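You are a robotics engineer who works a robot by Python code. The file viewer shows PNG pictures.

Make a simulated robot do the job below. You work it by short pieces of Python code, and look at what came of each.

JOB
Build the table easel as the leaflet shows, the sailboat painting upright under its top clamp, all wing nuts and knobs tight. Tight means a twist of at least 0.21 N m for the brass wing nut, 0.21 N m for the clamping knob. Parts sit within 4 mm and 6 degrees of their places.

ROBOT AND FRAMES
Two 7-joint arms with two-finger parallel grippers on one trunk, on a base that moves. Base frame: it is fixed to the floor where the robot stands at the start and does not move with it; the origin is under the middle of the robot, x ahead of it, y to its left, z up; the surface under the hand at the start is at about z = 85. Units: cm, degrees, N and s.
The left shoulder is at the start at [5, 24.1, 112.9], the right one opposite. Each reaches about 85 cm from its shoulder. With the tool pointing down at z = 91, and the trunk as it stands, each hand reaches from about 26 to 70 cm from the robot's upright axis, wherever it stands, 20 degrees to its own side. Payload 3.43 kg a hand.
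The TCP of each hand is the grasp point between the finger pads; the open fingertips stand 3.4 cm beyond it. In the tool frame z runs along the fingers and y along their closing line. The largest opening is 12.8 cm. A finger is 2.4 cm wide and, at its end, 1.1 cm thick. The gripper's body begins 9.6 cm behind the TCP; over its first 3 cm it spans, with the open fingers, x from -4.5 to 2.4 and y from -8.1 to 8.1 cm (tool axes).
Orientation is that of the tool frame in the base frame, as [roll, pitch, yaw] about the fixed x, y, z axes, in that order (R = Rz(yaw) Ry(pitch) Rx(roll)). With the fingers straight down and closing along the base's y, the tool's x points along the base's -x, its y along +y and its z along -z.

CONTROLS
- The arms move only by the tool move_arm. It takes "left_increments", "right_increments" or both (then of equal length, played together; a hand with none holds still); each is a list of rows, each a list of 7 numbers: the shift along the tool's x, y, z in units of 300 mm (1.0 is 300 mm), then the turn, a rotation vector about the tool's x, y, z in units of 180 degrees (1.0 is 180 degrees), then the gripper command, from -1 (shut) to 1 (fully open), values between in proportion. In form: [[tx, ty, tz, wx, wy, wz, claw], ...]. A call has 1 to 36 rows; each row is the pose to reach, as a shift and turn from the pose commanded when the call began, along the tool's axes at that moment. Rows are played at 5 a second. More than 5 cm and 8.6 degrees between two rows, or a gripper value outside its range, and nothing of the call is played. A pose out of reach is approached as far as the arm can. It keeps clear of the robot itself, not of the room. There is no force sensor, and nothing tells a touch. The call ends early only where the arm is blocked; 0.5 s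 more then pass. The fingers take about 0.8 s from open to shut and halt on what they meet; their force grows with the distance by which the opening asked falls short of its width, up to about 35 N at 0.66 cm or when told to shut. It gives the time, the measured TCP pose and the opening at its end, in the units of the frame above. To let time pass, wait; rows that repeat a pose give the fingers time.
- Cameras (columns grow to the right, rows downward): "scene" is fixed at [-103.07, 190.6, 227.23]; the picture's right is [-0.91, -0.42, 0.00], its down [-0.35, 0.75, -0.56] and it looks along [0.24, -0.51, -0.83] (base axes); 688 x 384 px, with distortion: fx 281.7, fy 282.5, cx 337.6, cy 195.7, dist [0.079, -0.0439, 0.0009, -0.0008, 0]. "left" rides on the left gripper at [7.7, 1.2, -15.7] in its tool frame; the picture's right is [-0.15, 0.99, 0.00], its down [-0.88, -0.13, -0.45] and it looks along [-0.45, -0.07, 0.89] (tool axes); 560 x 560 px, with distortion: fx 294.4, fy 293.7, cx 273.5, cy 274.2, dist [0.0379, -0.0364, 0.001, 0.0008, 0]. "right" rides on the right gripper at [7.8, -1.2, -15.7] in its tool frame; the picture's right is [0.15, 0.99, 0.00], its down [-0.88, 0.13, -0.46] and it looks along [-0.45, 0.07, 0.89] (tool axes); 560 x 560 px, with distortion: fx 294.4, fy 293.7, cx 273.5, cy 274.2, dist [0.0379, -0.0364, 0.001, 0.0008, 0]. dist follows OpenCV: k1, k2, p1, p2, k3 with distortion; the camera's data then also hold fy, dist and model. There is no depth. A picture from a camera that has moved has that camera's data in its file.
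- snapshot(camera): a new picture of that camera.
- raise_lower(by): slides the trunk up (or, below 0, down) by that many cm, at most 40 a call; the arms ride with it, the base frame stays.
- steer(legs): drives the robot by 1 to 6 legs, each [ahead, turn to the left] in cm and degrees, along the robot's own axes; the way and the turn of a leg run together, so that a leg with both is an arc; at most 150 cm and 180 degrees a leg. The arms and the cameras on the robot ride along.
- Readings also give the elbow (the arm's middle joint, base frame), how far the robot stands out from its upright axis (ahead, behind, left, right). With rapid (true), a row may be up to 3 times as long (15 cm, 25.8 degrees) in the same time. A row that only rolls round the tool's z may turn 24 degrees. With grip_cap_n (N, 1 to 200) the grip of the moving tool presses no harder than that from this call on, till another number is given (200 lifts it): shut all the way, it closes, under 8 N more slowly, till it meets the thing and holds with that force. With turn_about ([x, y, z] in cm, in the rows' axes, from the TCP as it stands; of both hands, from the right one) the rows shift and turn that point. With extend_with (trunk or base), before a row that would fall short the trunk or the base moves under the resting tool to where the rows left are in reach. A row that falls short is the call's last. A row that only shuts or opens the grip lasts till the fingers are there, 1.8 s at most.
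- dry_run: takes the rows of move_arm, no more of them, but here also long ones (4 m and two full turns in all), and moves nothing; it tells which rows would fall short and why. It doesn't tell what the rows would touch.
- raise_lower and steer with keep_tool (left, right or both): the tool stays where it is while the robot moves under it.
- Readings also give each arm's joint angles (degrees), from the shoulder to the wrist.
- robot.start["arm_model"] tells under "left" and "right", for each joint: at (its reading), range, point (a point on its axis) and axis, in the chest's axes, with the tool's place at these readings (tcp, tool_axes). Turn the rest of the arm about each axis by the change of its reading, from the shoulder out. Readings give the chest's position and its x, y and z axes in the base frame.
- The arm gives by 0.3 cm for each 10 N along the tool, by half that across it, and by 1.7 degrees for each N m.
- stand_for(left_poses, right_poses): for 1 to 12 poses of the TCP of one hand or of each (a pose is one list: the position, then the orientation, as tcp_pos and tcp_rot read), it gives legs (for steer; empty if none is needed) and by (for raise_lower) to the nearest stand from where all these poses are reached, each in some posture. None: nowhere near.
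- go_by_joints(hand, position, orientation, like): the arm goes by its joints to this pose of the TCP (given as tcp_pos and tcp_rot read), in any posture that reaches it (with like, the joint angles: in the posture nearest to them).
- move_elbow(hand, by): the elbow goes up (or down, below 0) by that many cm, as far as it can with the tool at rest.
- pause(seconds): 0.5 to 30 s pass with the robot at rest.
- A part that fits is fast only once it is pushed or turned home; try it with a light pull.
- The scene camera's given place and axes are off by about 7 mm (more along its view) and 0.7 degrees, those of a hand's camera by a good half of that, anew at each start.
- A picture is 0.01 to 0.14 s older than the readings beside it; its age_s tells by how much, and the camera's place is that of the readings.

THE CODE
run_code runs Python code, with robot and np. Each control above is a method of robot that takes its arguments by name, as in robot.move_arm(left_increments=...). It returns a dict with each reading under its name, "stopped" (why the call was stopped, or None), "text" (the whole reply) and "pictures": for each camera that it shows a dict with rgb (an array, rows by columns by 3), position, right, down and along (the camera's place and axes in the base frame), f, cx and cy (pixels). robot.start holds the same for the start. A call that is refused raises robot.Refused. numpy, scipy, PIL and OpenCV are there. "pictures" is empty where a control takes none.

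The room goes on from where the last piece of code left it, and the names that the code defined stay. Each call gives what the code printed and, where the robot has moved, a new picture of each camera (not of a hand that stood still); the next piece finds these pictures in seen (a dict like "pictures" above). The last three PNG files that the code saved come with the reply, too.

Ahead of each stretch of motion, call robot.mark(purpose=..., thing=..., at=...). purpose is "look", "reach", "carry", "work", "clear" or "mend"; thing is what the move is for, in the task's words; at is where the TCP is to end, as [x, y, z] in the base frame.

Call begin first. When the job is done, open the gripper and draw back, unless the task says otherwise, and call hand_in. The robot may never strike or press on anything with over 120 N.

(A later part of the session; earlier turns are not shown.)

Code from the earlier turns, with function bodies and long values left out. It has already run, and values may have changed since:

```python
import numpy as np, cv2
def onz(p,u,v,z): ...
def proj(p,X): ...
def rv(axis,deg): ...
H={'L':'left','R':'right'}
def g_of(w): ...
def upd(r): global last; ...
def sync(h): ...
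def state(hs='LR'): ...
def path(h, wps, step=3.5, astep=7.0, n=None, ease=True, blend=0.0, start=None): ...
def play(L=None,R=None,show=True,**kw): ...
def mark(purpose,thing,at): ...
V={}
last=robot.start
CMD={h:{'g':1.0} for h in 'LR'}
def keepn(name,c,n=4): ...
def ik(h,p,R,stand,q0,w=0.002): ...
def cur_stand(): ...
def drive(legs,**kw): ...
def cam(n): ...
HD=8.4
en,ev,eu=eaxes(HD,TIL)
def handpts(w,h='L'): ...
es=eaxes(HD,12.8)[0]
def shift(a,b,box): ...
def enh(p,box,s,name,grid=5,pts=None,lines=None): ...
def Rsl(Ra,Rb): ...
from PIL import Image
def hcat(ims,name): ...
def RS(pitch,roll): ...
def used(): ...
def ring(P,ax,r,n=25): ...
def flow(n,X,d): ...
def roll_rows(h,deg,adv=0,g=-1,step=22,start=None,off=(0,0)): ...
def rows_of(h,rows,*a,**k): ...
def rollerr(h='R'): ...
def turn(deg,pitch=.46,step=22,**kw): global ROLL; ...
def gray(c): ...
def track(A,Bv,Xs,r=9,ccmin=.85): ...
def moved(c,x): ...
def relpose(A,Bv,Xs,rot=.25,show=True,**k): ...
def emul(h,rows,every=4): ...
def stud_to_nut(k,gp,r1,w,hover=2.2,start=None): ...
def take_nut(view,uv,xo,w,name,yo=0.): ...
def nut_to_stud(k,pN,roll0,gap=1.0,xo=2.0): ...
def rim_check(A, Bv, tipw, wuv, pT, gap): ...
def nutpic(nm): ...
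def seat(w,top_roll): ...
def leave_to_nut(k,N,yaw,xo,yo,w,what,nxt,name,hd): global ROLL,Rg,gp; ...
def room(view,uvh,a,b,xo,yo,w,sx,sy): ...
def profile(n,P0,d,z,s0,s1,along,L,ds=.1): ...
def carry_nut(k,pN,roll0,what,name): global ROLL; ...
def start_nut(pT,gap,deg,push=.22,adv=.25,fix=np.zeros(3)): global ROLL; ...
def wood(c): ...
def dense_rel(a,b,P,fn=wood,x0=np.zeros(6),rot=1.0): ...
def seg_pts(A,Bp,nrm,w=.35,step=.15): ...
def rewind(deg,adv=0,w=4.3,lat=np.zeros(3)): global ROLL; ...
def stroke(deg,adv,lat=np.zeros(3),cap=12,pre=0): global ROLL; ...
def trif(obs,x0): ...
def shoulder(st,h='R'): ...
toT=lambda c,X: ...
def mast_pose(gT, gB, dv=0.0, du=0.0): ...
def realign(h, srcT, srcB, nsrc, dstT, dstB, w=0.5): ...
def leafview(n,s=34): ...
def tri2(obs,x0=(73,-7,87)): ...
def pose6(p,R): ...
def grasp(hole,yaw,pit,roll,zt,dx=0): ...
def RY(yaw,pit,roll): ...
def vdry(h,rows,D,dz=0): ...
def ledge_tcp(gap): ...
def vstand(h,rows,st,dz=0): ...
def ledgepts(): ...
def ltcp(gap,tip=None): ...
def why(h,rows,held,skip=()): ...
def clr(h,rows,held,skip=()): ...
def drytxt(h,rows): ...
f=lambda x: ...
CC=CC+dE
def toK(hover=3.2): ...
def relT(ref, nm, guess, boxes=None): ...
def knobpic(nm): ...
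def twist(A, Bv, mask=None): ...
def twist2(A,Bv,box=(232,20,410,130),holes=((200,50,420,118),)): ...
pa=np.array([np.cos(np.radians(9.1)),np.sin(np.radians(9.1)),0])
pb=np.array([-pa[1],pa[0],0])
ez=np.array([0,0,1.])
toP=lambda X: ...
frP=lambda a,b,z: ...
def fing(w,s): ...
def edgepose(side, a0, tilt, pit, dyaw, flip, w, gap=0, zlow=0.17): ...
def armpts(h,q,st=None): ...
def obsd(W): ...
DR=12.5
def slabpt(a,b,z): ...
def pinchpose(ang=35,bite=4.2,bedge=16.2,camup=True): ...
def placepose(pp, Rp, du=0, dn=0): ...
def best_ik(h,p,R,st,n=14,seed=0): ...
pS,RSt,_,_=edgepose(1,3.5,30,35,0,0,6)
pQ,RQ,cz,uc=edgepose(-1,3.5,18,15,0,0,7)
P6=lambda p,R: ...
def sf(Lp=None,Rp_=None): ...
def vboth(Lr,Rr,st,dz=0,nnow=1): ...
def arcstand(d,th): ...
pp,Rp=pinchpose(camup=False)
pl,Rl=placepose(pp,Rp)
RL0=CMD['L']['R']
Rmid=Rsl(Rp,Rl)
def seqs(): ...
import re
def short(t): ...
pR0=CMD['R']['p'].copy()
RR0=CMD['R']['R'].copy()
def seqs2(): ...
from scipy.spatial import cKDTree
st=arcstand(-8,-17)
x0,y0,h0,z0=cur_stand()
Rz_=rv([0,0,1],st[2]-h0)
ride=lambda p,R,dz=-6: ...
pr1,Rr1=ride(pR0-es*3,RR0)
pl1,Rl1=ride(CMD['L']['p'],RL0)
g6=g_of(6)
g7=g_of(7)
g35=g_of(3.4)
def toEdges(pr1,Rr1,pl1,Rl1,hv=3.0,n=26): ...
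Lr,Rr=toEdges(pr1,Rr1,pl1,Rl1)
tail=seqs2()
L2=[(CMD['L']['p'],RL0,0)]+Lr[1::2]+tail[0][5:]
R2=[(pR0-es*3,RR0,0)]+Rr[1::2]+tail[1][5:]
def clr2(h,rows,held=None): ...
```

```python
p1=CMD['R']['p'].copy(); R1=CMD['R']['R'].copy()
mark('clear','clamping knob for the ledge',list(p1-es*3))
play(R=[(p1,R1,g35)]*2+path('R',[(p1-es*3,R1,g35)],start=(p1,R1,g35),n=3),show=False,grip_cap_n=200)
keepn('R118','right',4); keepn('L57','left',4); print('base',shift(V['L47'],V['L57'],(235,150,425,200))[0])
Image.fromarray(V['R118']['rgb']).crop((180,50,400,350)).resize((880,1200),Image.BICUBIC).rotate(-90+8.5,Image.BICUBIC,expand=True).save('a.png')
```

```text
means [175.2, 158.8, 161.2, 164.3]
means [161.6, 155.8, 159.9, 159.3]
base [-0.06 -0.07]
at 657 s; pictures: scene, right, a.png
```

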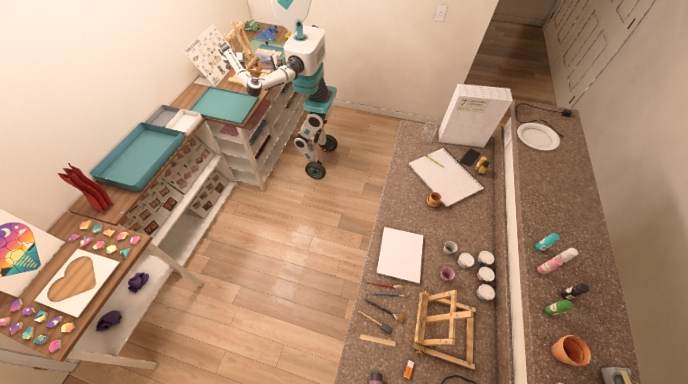

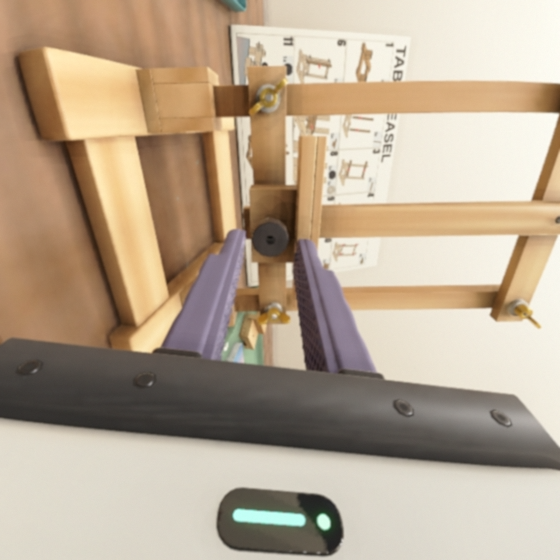

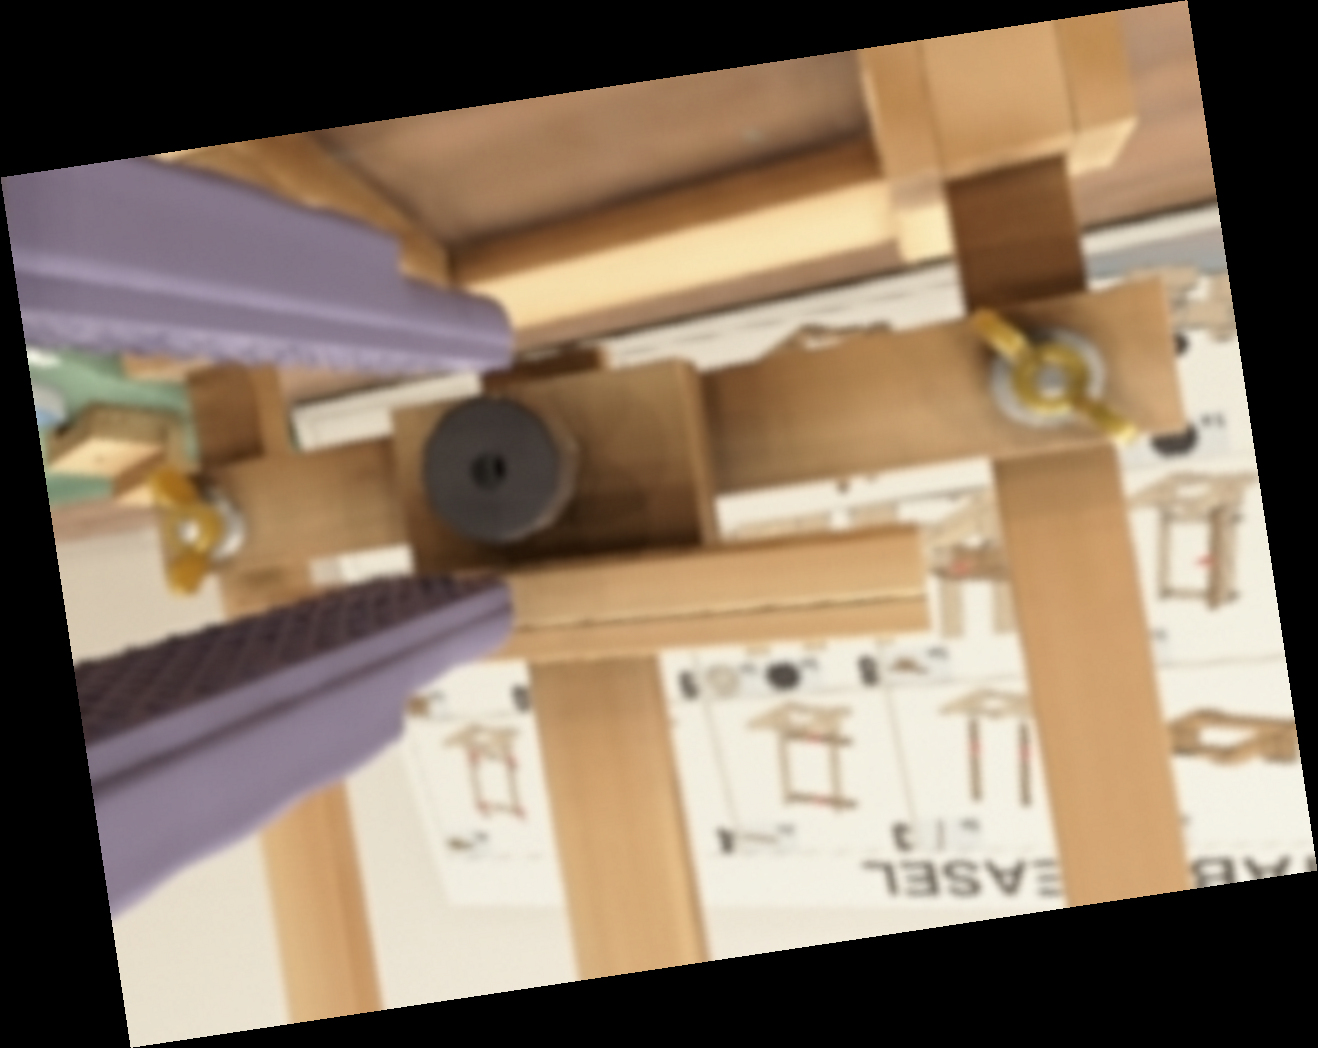

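```python
def front(view,n,vr,ur,s,name,grid=2):
    from PIL import ImageDraw
    c=cam(view); vs=np.arange(vr[1],vr[0],-1/s); us=np.arange(ur[1],ur[0],-1/s); VV,UU=np.meshgrid(vs,us)
    X=CC+en*n+VV[...,None]*ev+UU[...,None]*eu; uv=proj(c,X.reshape(-1,3)).reshape(*VV.shape,2).astype(np.float32)
    im=Image.fromarray(cv2.remap(c['rgb'],uv[...,0],uv[...,1],cv2.INTER_CUBIC)); d=ImageDraw.Draw(im)
    for v in np.arange(np.ceil(vr[0]/grid)*grid,vr[1],grid):
        d.text(((vr[1]-v)*s+2,2),'%g'%v,fill=(255,0,0))
        for u in np.arange(np.ceil(ur[0]/grid)*grid,ur[1],grid):
            x,y=(vr[1]-v)*s,(ur[1]-u)*s; d.line([(x-3,y),(x+3,y)],fill=(0,0,255)); d.line([(x,y-3),(x,y+3)],fill=(0,0,255))
    for u in np.arange(np.ceil(ur[0]/grid)*grid,ur[1],grid): d.text((2,(ur[1]-u)*s),'%g'%u,fill=(255,0,0))
    im.save(name); return im
i1=front('R118',-5.5,(-10,12),(1,11),60,'a.png',1); i2=front('K5a',-5.5,(-10,12),(1,11),60,'b.png',1)
```

```text
at 657 s; pictures: a.png, b.png
```

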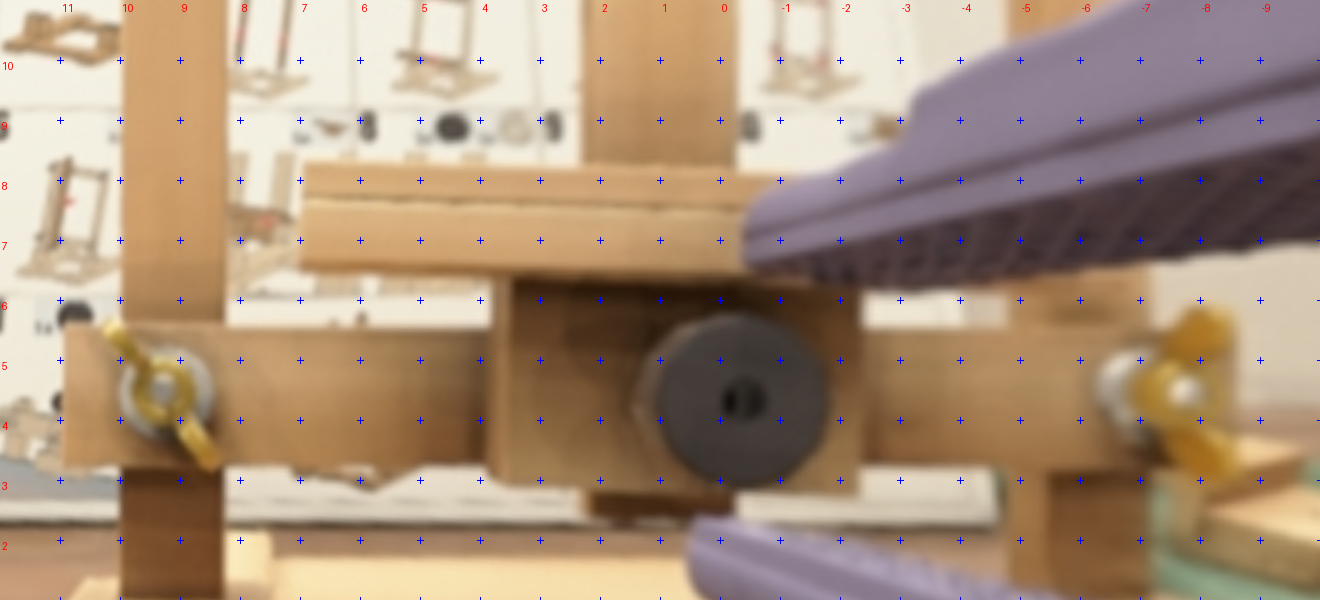

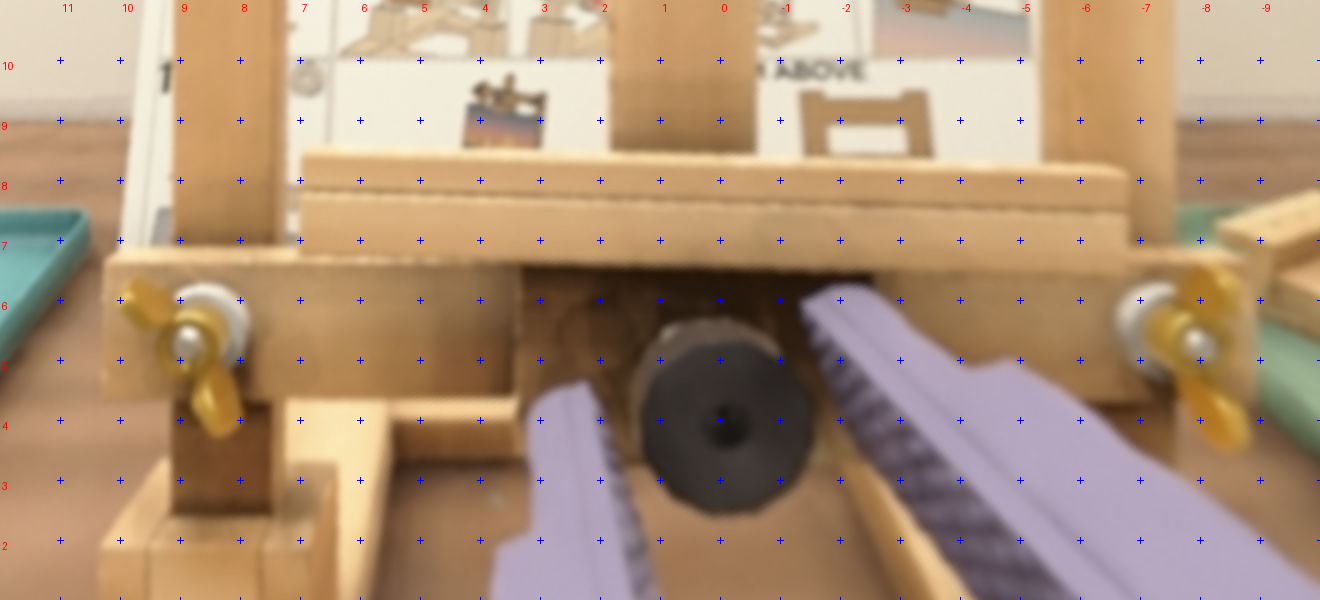

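```python
mark('reach','sailboat painting',list(pS))
drive([[-8,-17]])
if last['stopped'] is None:
    upd(robot.raise_lower(by=-6)); sync('L'); sync('R'); state()
```

```text
L pos [ 35.77  37.89 112.05] rot [-179.7   35.    97. ] w 4.15 | meas-cmd [0. 0. 0.] [0. 0. 0.] 
   q [106.7, 69.0, -83.7, 104.7, 122.1, -80.7, -34.1] elbow [13.6, 70.52, 120.7]
R pos [29.12 13.55 98.98] rot [103.3  -9.6  79.4] w 3.45 | meas-cmd [0. 0. 0.] [0. 0. 0.] 
   q [19.4, 8.7, -70.7, 130.9, -50.2, -93.9, 153.5] elbow [-0.47, -7.54, 87.92]
t 659.1 stopped None base [-11.57, 21.64, -9.1] chest [-11.76, 21.63, 116.96]
L pos [ 35.76  37.65 106.01] rot [-179.8   35.1   97. ] w 4.15 | meas-cmd [0. 0. 0.] [0. 0. 0.] 
   q [106.9, 69.0, -83.8, 104.7, 122.1, -80.6, -34.0] elbow [14.01, 70.56, 115.25]
R pos [29.05 13.52 92.99] rot [103.1  -9.7  79.3] w 3.45 | meas-cmd [0. 0. 0.] [0. 0. 0.] 
   q [19.5, 8.6, -70.7, 130.9, -50.1, -94.1, 153.4] elbow [-0.43, -7.58, 81.79]
t 660.4 stopped None base [-11.6, 21.64, -9.1] chest [-11.82, 21.49, 111.05]
at 660 s; pictures: scene, right, left
```

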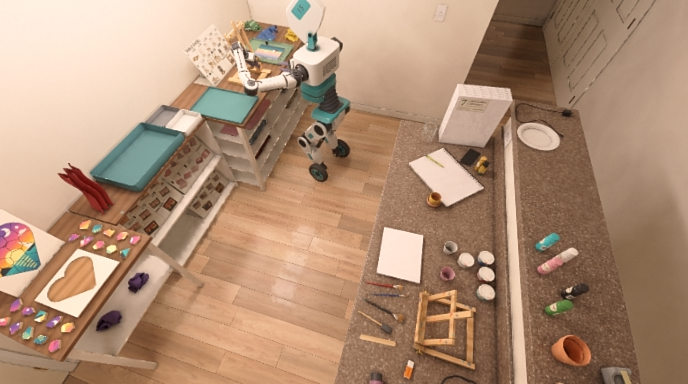

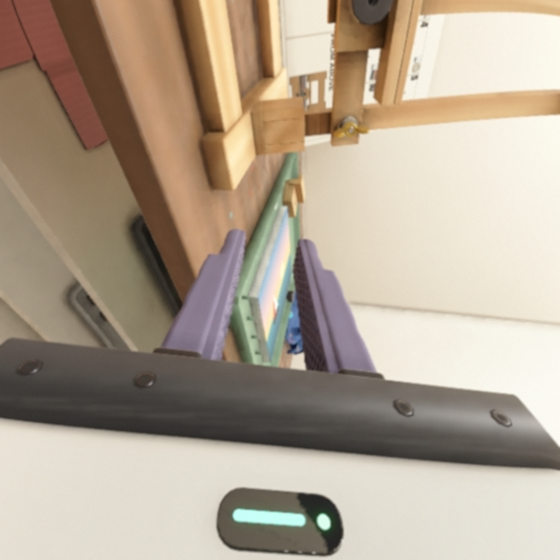

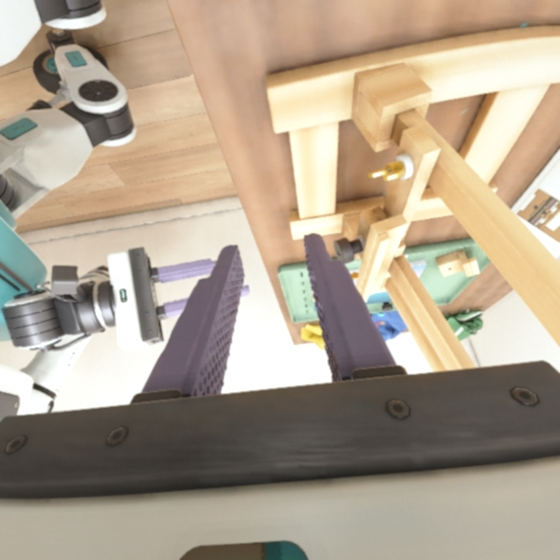

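```python
keepn('R119','right',3); keepn('L58','left',3)
def armclr(h,rows):
    q=np.array(last[H[h]+'_joint angles']); w=(1e9,)
    for i,(p,R,g) in enumerate(rows):
        q,e=ik(h,p,R,cur_stand(),q); d=obsd(armpts(h,q)); w=min(w,(round(d[0]-4.5,1),d[1],i))
    return w,q.round(0)
def dry2(Lr,Rr):
    t=robot.dry_run(left_increments=rows_of('L',Lr),right_increments=rows_of('R',Rr))['text']; return 'ok' if 'every row is in reach' in t else t
Lr,Rr=toEdges(CMD['R']['p'],CMD['R']['R'],CMD['L']['p'],CMD['L']['R'],n=24)
print(armclr('L',Lr),armclr('R',Rr),clr2('L',Lr),clr2('R',Rr))
print('lowest R',min((p+handpts(7,'R')@R.T)[:,2].min() for p,R,g in Rr))
r_=dry2(Lr,Rr); print(r_)
if r_=='ok' and armclr('L',Lr)[0][0]>3:
    play(L=Lr,R=Rr,show=False,grip_cap_n=200); state()
    keepn('R120','right',4); keepn('L59','left',4)
    Image.fromarray(np.hstack([V['L59']['rgb'],V['R120']['rgb']])).resize((1680,840),Image.BICUBIC).save('a.png')
```

```text
means [160.6, 165.6, 165.2]
means [152.8, 165.2, 157.8]
((np.float64(11.9), 'nLU', 2), array([ 94.,  -6., -97.,  68.,  56., -62., 113.])) ((np.float64(20.0), 'railR', 3), array([ 91.,  16., -54.,  10.,  77., -90., -22.])) (np.float64(4.077507934614618), 'knob') (np.float64(4.790511490939092), 'railR')
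lowest R 87.23240890957713
ok
L pos [47.21 -1.93 93.65] rot [-144.9   29.6 -152.1] w 5.98 | meas-cmd [-0.17  0.15  0.02] [-0.03  0.19 -0.46] 
   q [94.9, -5.6, -97.7, 68.2, 56.7, -62.0, 113.2] elbow [26.29, 34.87, 113.08]
R pos [ 51.01 -17.12  93.4 ] rot [ 161.4   14.1 -175.7] w 7.01 | meas-cmd [-0.07  0.13 -0.01] [-0.    0.15 -0.06] 
   q [90.8, 16.5, -53.0, 11.2, 75.9, -91.1, -21.7] elbow [18.05, -14.98, 112.33]
t 665.8 stopped None base [-11.6, 21.64, -9.1] chest [-11.84, 21.71, 110.87]
means [147.0, 157.0, 153.3, 157.1]
means [144.4, 142.2, 140.5, 153.0]
at 666 s; pictures: scene, right, left, a.png
```

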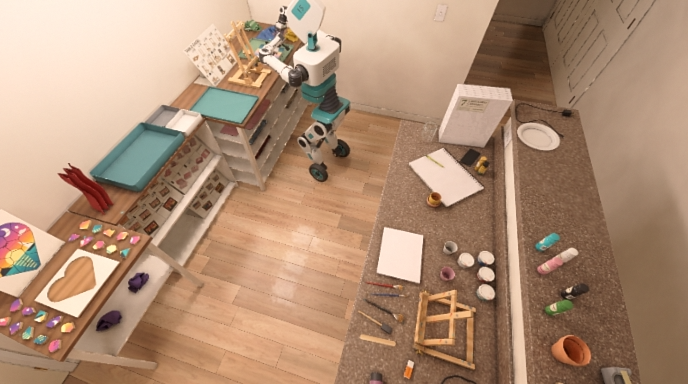

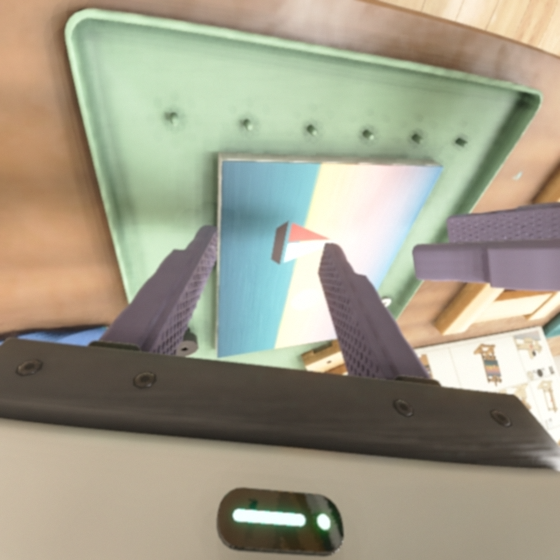

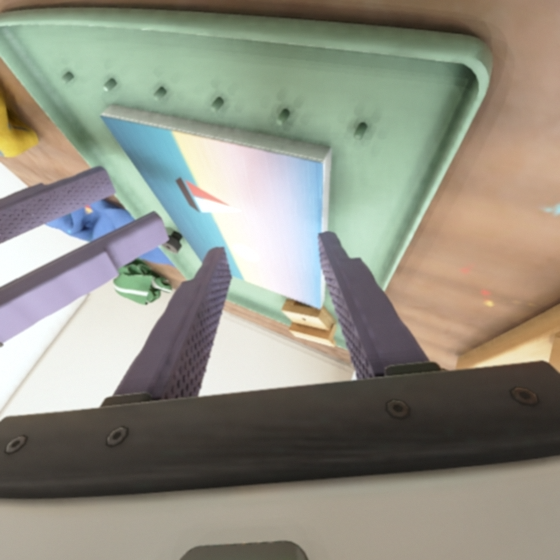

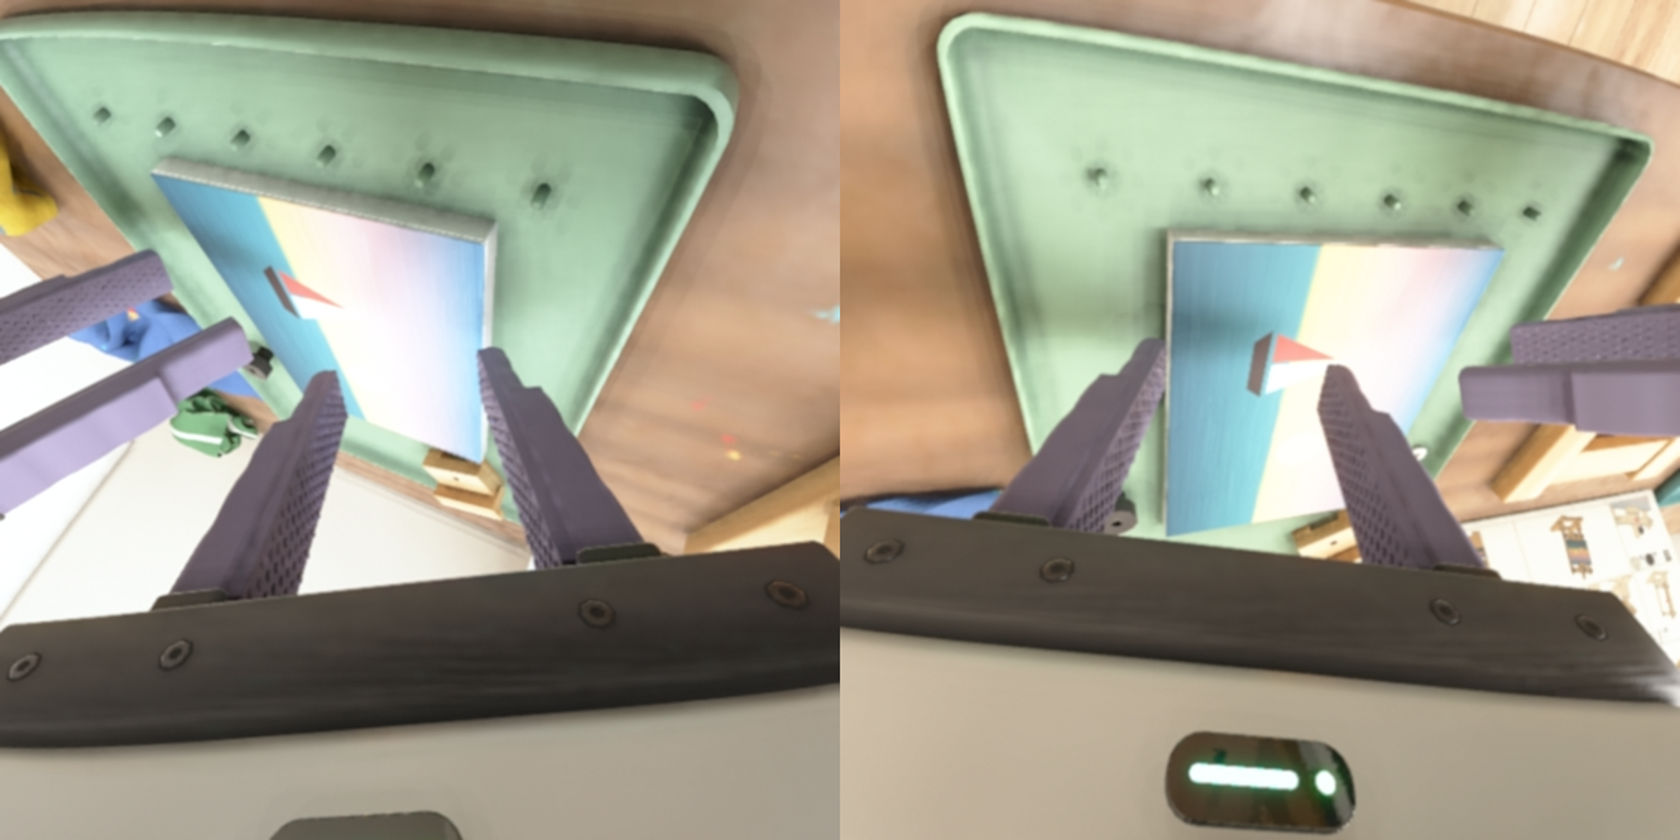

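```python
enh(V['L59'],(300,135,350,185),10,'t0.png'); enh(V['L59'],(90,95,140,145),10,'t1.png'); enh(V['R120'],(200,140,250,190),10,'t2.png'); hcat(['t0.png','t1.png','t2.png'],'a.png')
enh(V['L59'],(295,280,345,330),10,'t0.png'); enh(V['R120'],(415,145,465,195),10,'t1.png'); enh(V['R120'],(195,325,245,375),10,'t2.png'); hcat(['t0.png','t1.png','t2.png'],'b.png')
cl,cr=cam('L59'),cam('R120')
for nm,c,uv,z in [('L TL',cl,(321,159.6),86.8),('L TL floor',cl,(330,146.3),85.4),('L BL',cl,(101.6,116.3),86.8),('L TR',cl,(321.6,306.3),86.8),('R BL',cr,(222.3,160.3),86.8),('R BL floor',cr,(218,152.6),85.4),('R TL',cr,(441.2,165.6),86.8),('R BR',cr,(218.7,355.7),86.8)]:
    print(nm,toP(onz(c,*uv,z)))
print(tri2([('L59',np.array((321,159.6))),('R120',np.array((441.2,165.6)))],x0=(45,-2,86.8)),tri2([('L59',np.array((101.6,116.3))),('R120',np.array((222.3,160.3)))],x0=(47,-19,86.8)))
```

```text
L TL [-0.17 17.51  1.4 ]
L TL floor [ 0.04 17.54  0.  ]
L BL [ 0.18 -0.01  1.4 ]
L TR [22.1  17.84  1.4 ]
R BL [ 0.01 -0.05  1.4 ]
R BL floor [ 0.08 -0.12  0.  ]
R TL [-0.1  17.33  1.4 ]
R BR [22.43  0.18  1.4 ]
(array([44.79, -2.21, 86.67]), np.float64(0.012826949500521323)) (array([ 47.71, -19.45,  86.75]), np.float64(1.3385294879092697))
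at 666 s; pictures: t1.png, t2.png, b.png
```

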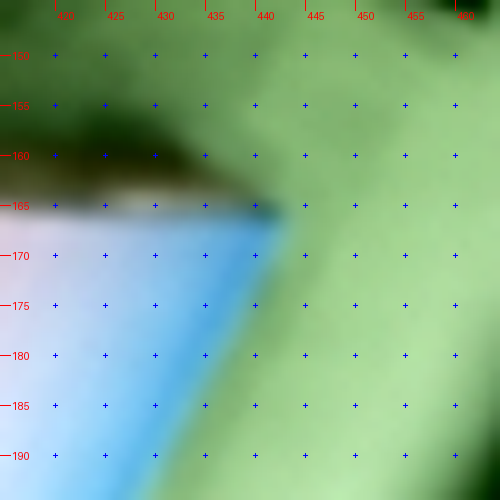

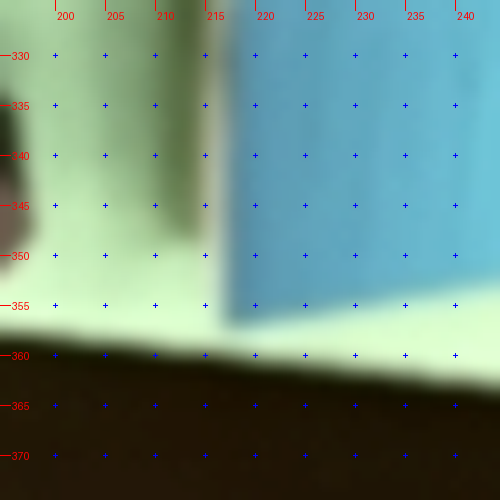

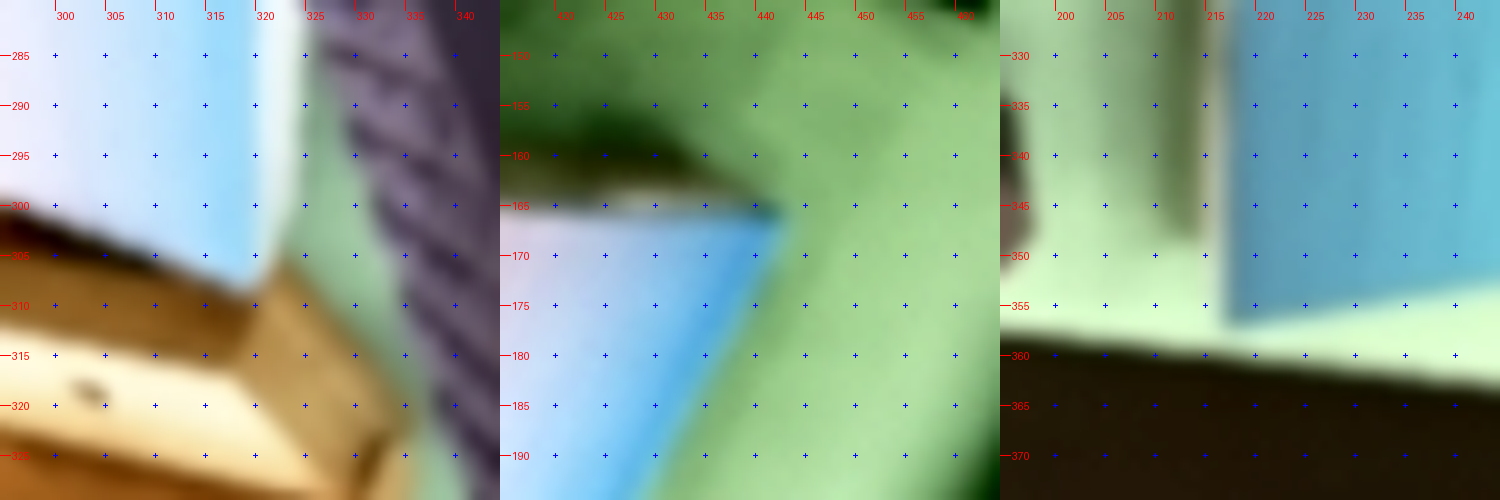

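```python
oL=cl['tp']-CMD['L']['p']; oR=cr['tp']-CMD['R']['p']; print(oL,oR)
pS,RSt,czL,_=edgepose(1,3.5,30,35,0,0,6,gap=-.2+.25,zlow=.12); pS=pS-oL*[1,1,.5]
pQ,RQ,czR,uc=edgepose(-1,3.5,18,21,0,0,7,gap=.08+.5,zlow=.17); pQ=pQ-oR*[1,1,.5]; print(czL,czR,uc)
Lr=path('L',[(pS+ez*1.5,RSt,g6),(pS,RSt,g6)],n=5); Rr=path('R',[(pQ+ez*1.5,RQ,g7),(pQ,RQ,g7)],n=5)
r_=dry2(Lr,Rr); print(r_)
if r_=='ok':
    play(L=Lr,R=Rr,show=False); state()
    keepn('R121','right',4); keepn('L60','left',4)
    enh(V['L60'],(270,170,370,270),8,'t0.png',grid=10); enh(V['R121'],(170,170,270,270),8,'t1.png',grid=10); hcat(['t0.png','t1.png'],'a.png')
```

```text
[-0.1   0.11  0.02] [-0.02  0.09 -0.01]
0.6699999999999999 0.509918693812442 1.2730376544370734
ok
L pos [47.58 -2.28 90.54] rot [-144.9   29.7 -152.1] w 5.98 | meas-cmd [ 0.06  0.15 -0.03] [ 0.02  0.11 -0.46] 
   q [92.2, -6.7, -100.7, 66.3, 54.5, -59.0, 115.1] elbow [26.39, 34.54, 111.69]
R pos [ 50.83 -17.32  90.33] rot [ 161.1   19.7 -177.7] w 7.01 | meas-cmd [ 0.11  0.07 -0.09] [-0.28  0.22 -0.13] 
   q [77.6, 29.1, -50.6, 40.3, 78.5, -85.1, -9.6] elbow [14.44, -20.91, 106.3]
t 667.3 stopped None base [-11.6, 21.64, -9.1] chest [-11.72, 21.65, 111.17]
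means [142.1, 143.7, 147.5, 144.1]
means [141.9, 133.8, 145.8, 132.1]
at 667 s; pictures: scene, right, left, t0.png, t1.png, a.png
```

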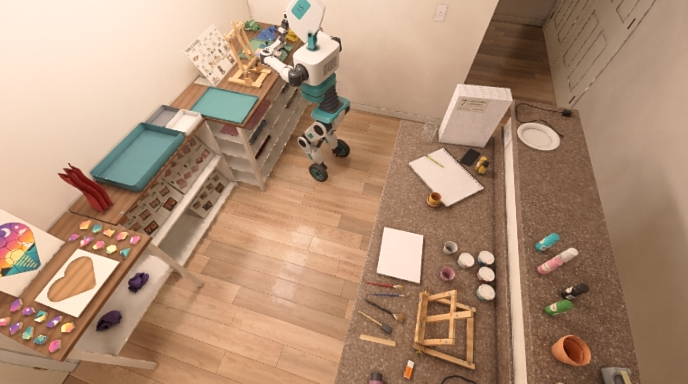

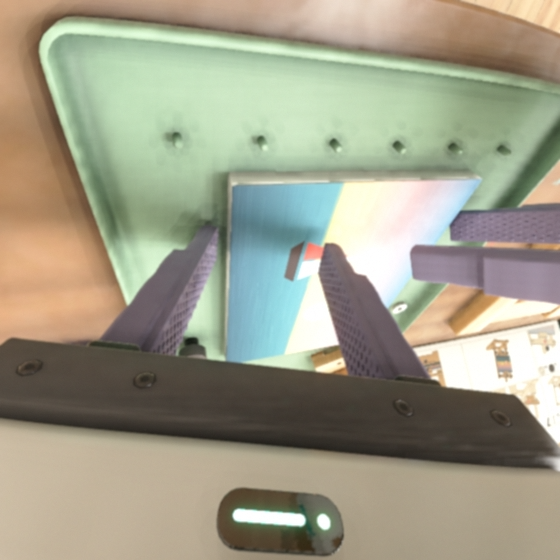

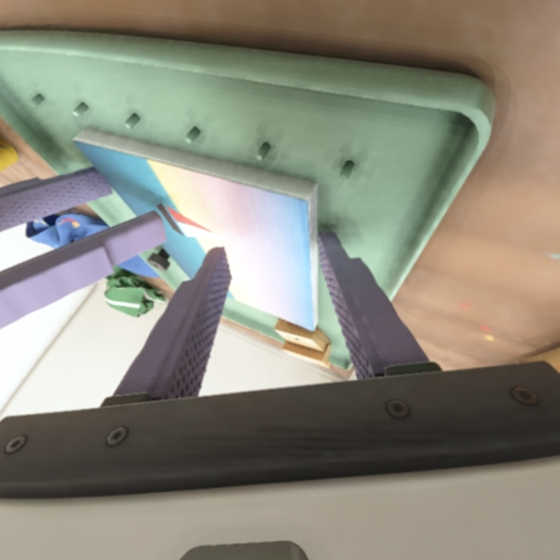

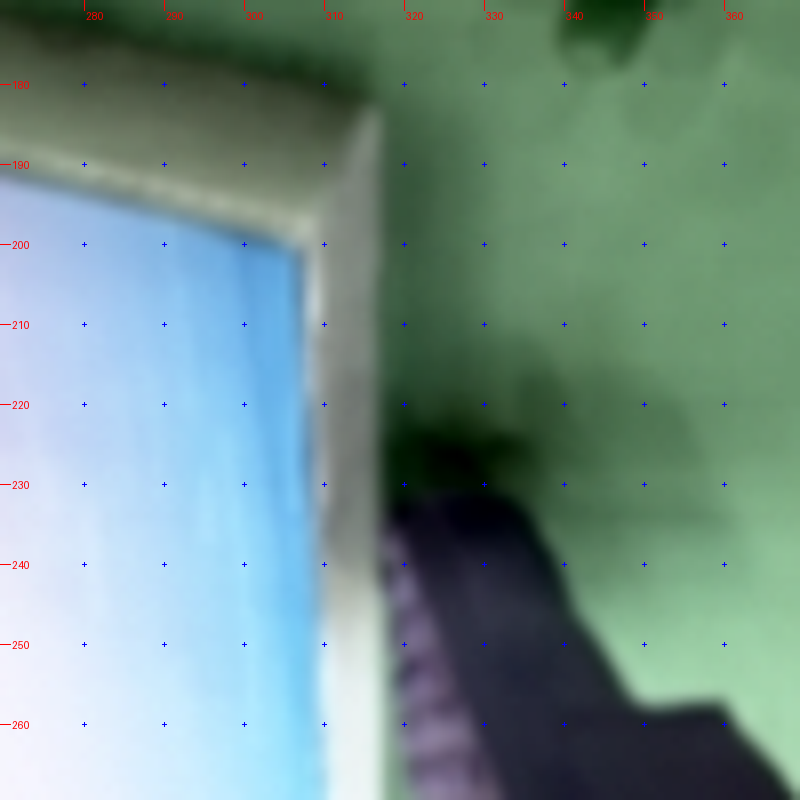

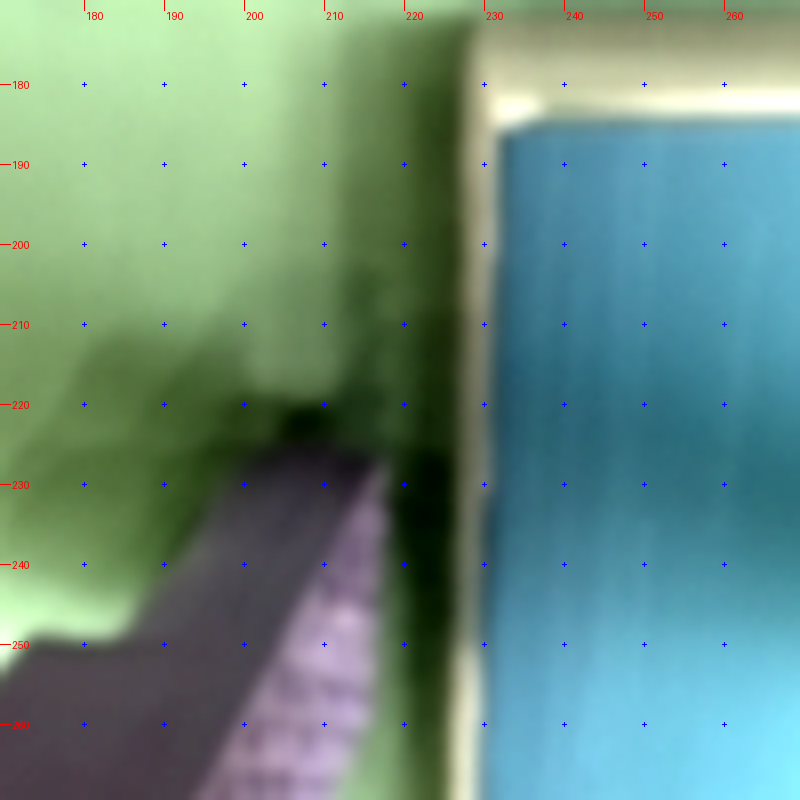

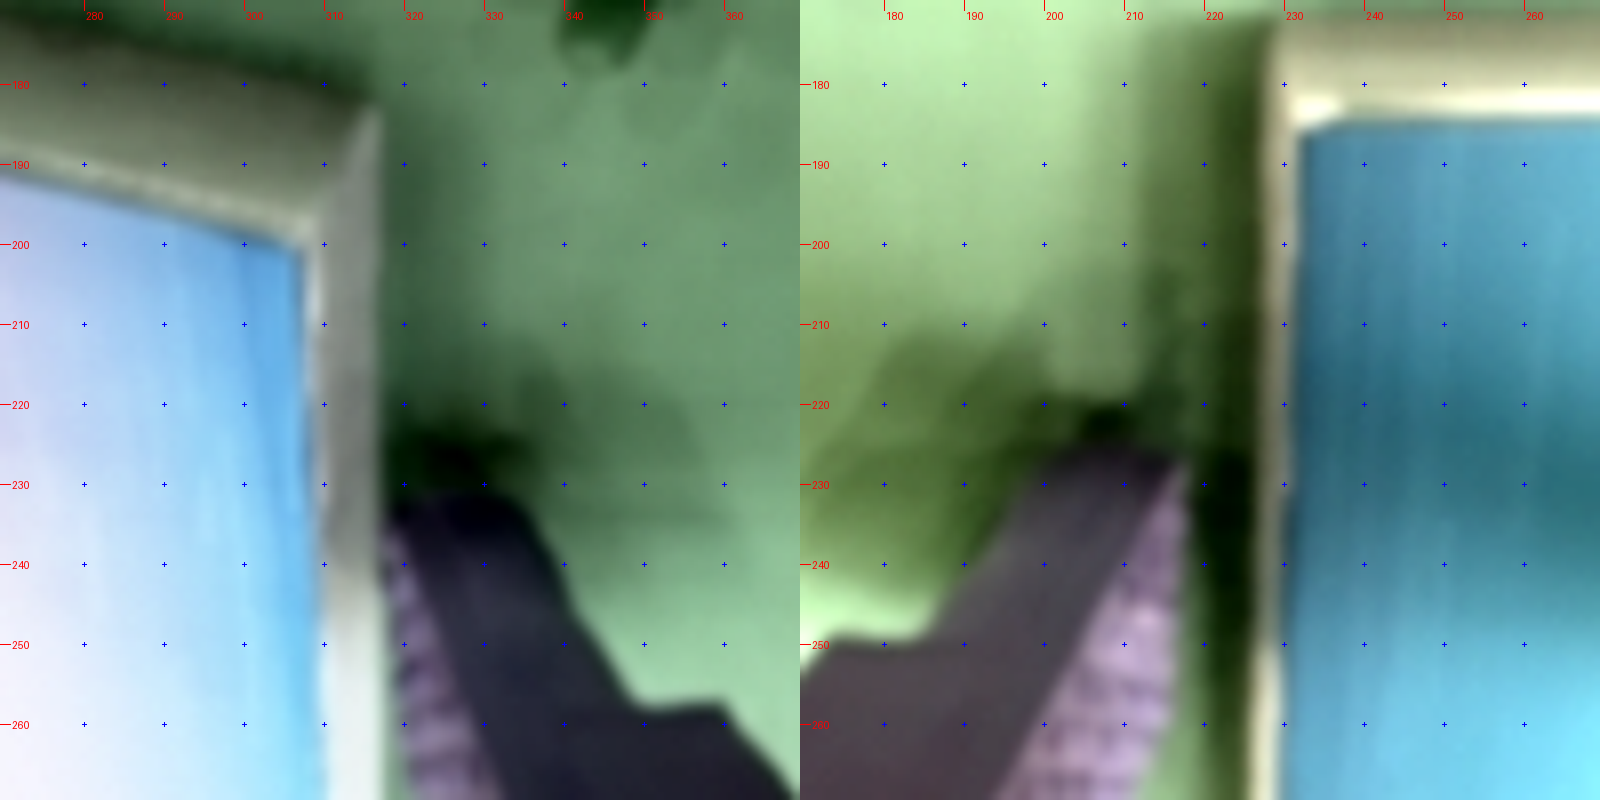

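```python
mark('work','sailboat painting',list(pQ-pa*DR+ez*1.8))
play(R=[(CMD['R']['p'],CMD['R']['R'],g_of(3.6))],show=False,grip_cap_n=9); state()
keepn('R122','right',4); keepn('L61','left',4)
enh(V['L61'],(270,170,370,270),8,'t0.png',grid=10); enh(V['R122'],(180,170,280,270),8,'t1.png',grid=10); hcat(['t0.png','t1.png'],'a.png')
```

```text
L pos [47.36 -2.25 90.61] rot [-145.2   29.9 -152.1] w 6.02 | meas-cmd [-0.16  0.18  0.04] [ 0.34  0.05 -0.31] 
   q [92.3, -6.8, -100.7, 66.4, 54.6, -59.3, 115.0] elbow [26.38, 34.61, 112.34]
R pos [ 50.71 -17.47  90.3 ] rot [ 161.    19.5 -177.7] w 3.68 | meas-cmd [-0.01 -0.08 -0.12] [-0.2   0.42 -0.1 ] 
   q [77.8, 28.9, -50.5, 39.4, 78.4, -85.3, -10.1] elbow [14.26, -20.83, 106.54]
t 670.1 stopped None base [-11.6, 21.64, -9.1] chest [-11.74, 21.65, 111.17]
means [151.1, 141.7, 138.3, 141.0]
means [150.2, 140.8, 142.1, 136.0]
at 670 s; pictures: scene, right, t0.png, t1.png, a.png
```

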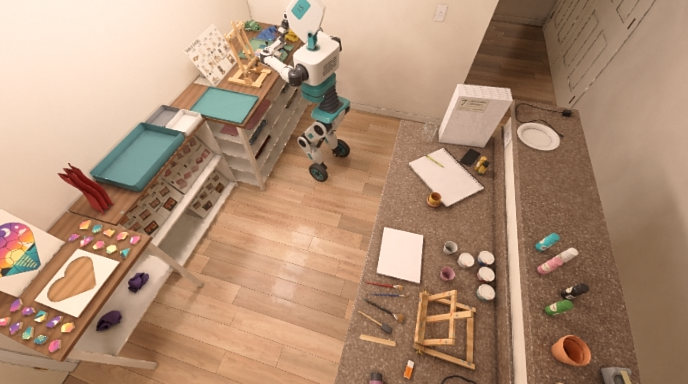

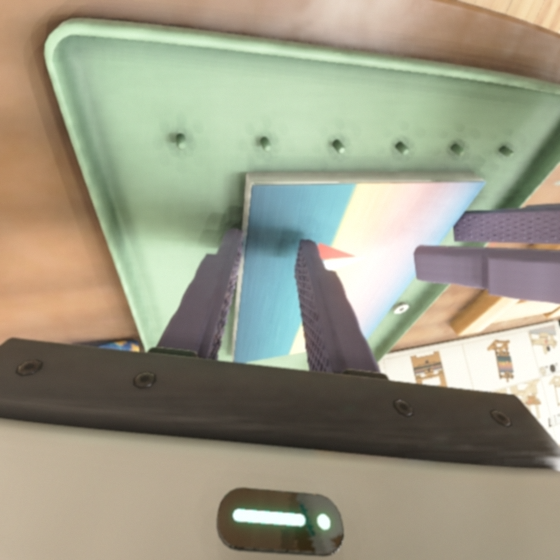

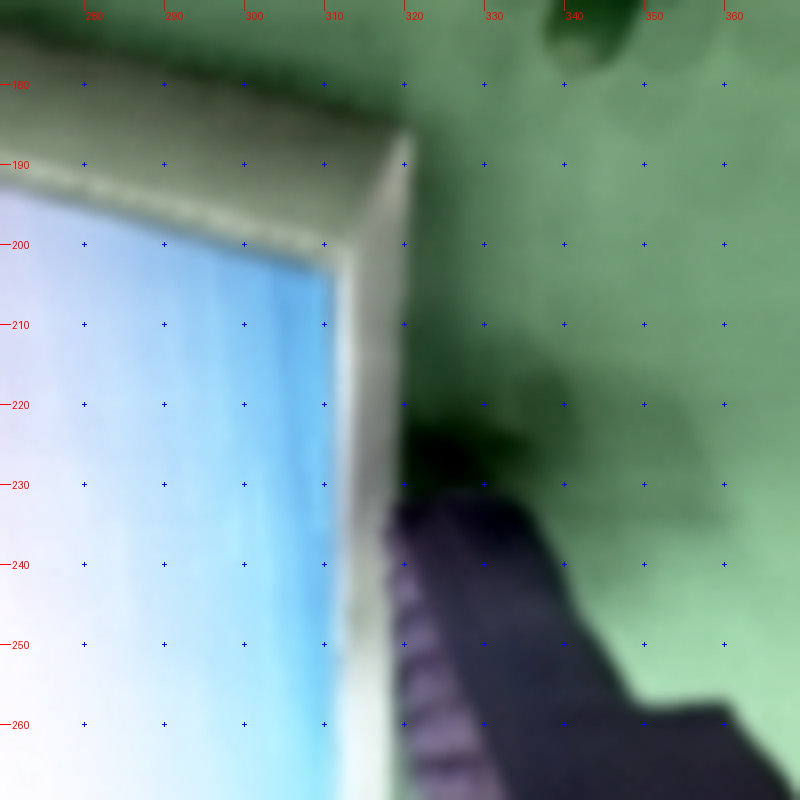

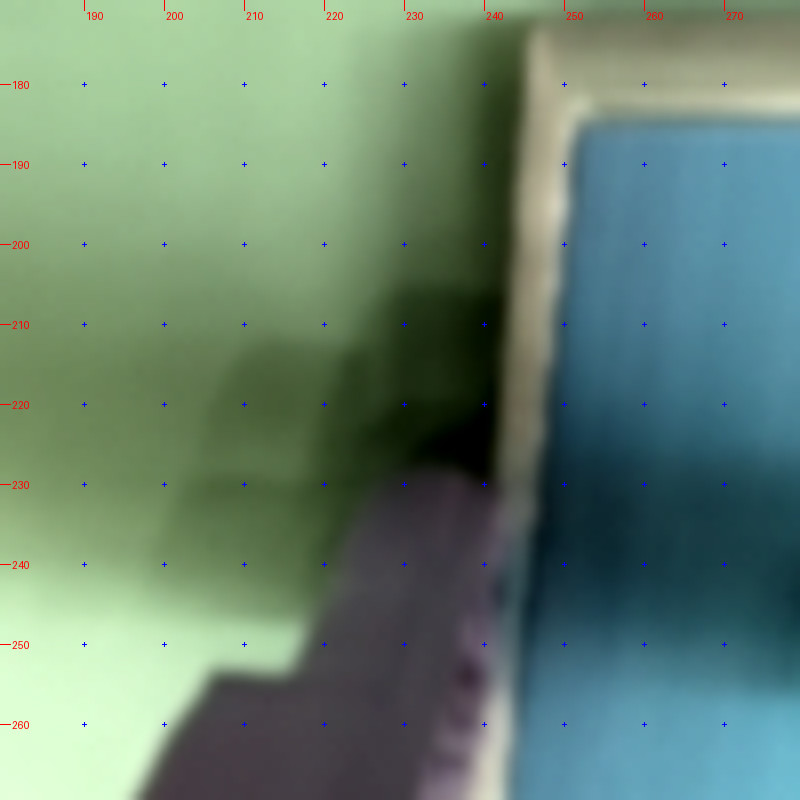

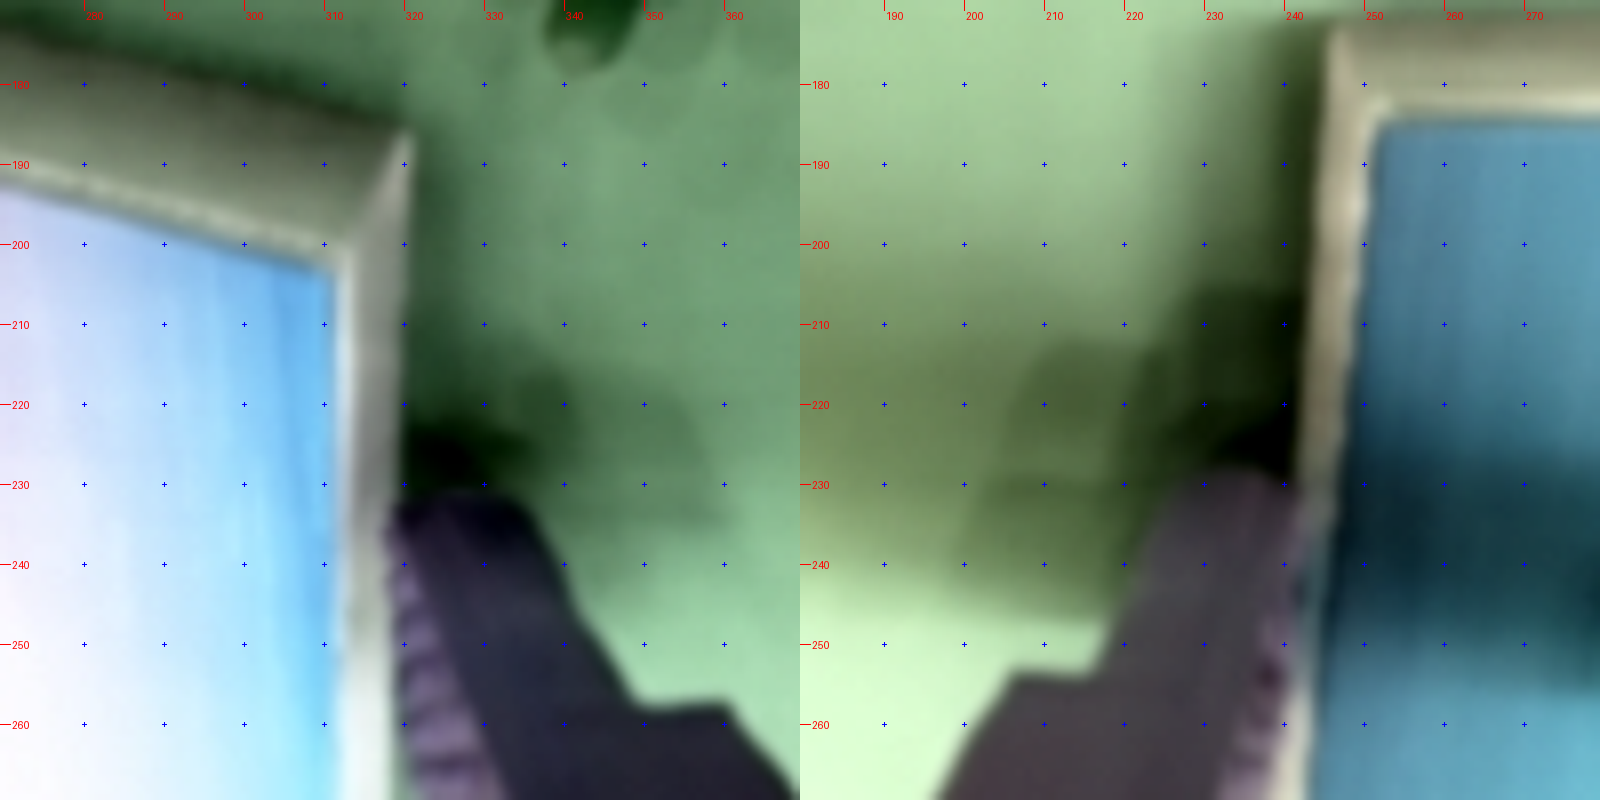

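```python
pS1=CMD['L']['p']+ez*2.2+pa*.1; pQ1=CMD['R']['p']+ez*2.1+pa*.1+pb*.15; g36=g_of(3.6)
Lr=path('L',[(pS1,RSt,g6)],n=4); Rr=path('R',[(pQ1,RQ,g36)],n=4)
play(L=Lr,R=Rr,show=False); state()
keepn('R123','right',4); keepn('L62','left',4)
Image.fromarray(np.hstack([V['L62']['rgb'],V['R123']['rgb']])[:400]).resize((1680,600),Image.BICUBIC).save('b.png')
enh(V['L62'],(270,170,370,270),8,'t0.png',grid=10); enh(V['R123'],(180,170,280,270),8,'t1.png',grid=10); hcat(['t0.png','t1.png'],'a.png')
```

```text
L pos [47.53 -2.3  92.79] rot [-145.2   29.7 -152. ] w 6.02 | meas-cmd [-0.09  0.12  0.02] [ 0.25  0.23 -0.21] 
   q [93.9, -6.6, -98.7, 66.3, 56.4, -60.8, 113.1] elbow [26.33, 34.25, 112.8]
R pos [ 50.72 -17.12  92.55] rot [ 161.    19.9 -177.7] w 3.71 | meas-cmd [-0.07  0.11  0.03] [-0.18  0.02 -0.1 ] 
   q [79.3, 29.3, -50.0, 41.0, 78.2, -87.0, -8.5] elbow [14.48, -21.12, 107.16]
t 671.4 stopped None base [-11.6, 21.64, -9.1] chest [-11.74, 21.65, 111.17]
means [154.6, 157.8, 146.6, 142.3]
means [137.1, 138.4, 151.8, 144.0]
at 671 s; pictures: scene, right, left, t0.png, t1.png, a.png
```

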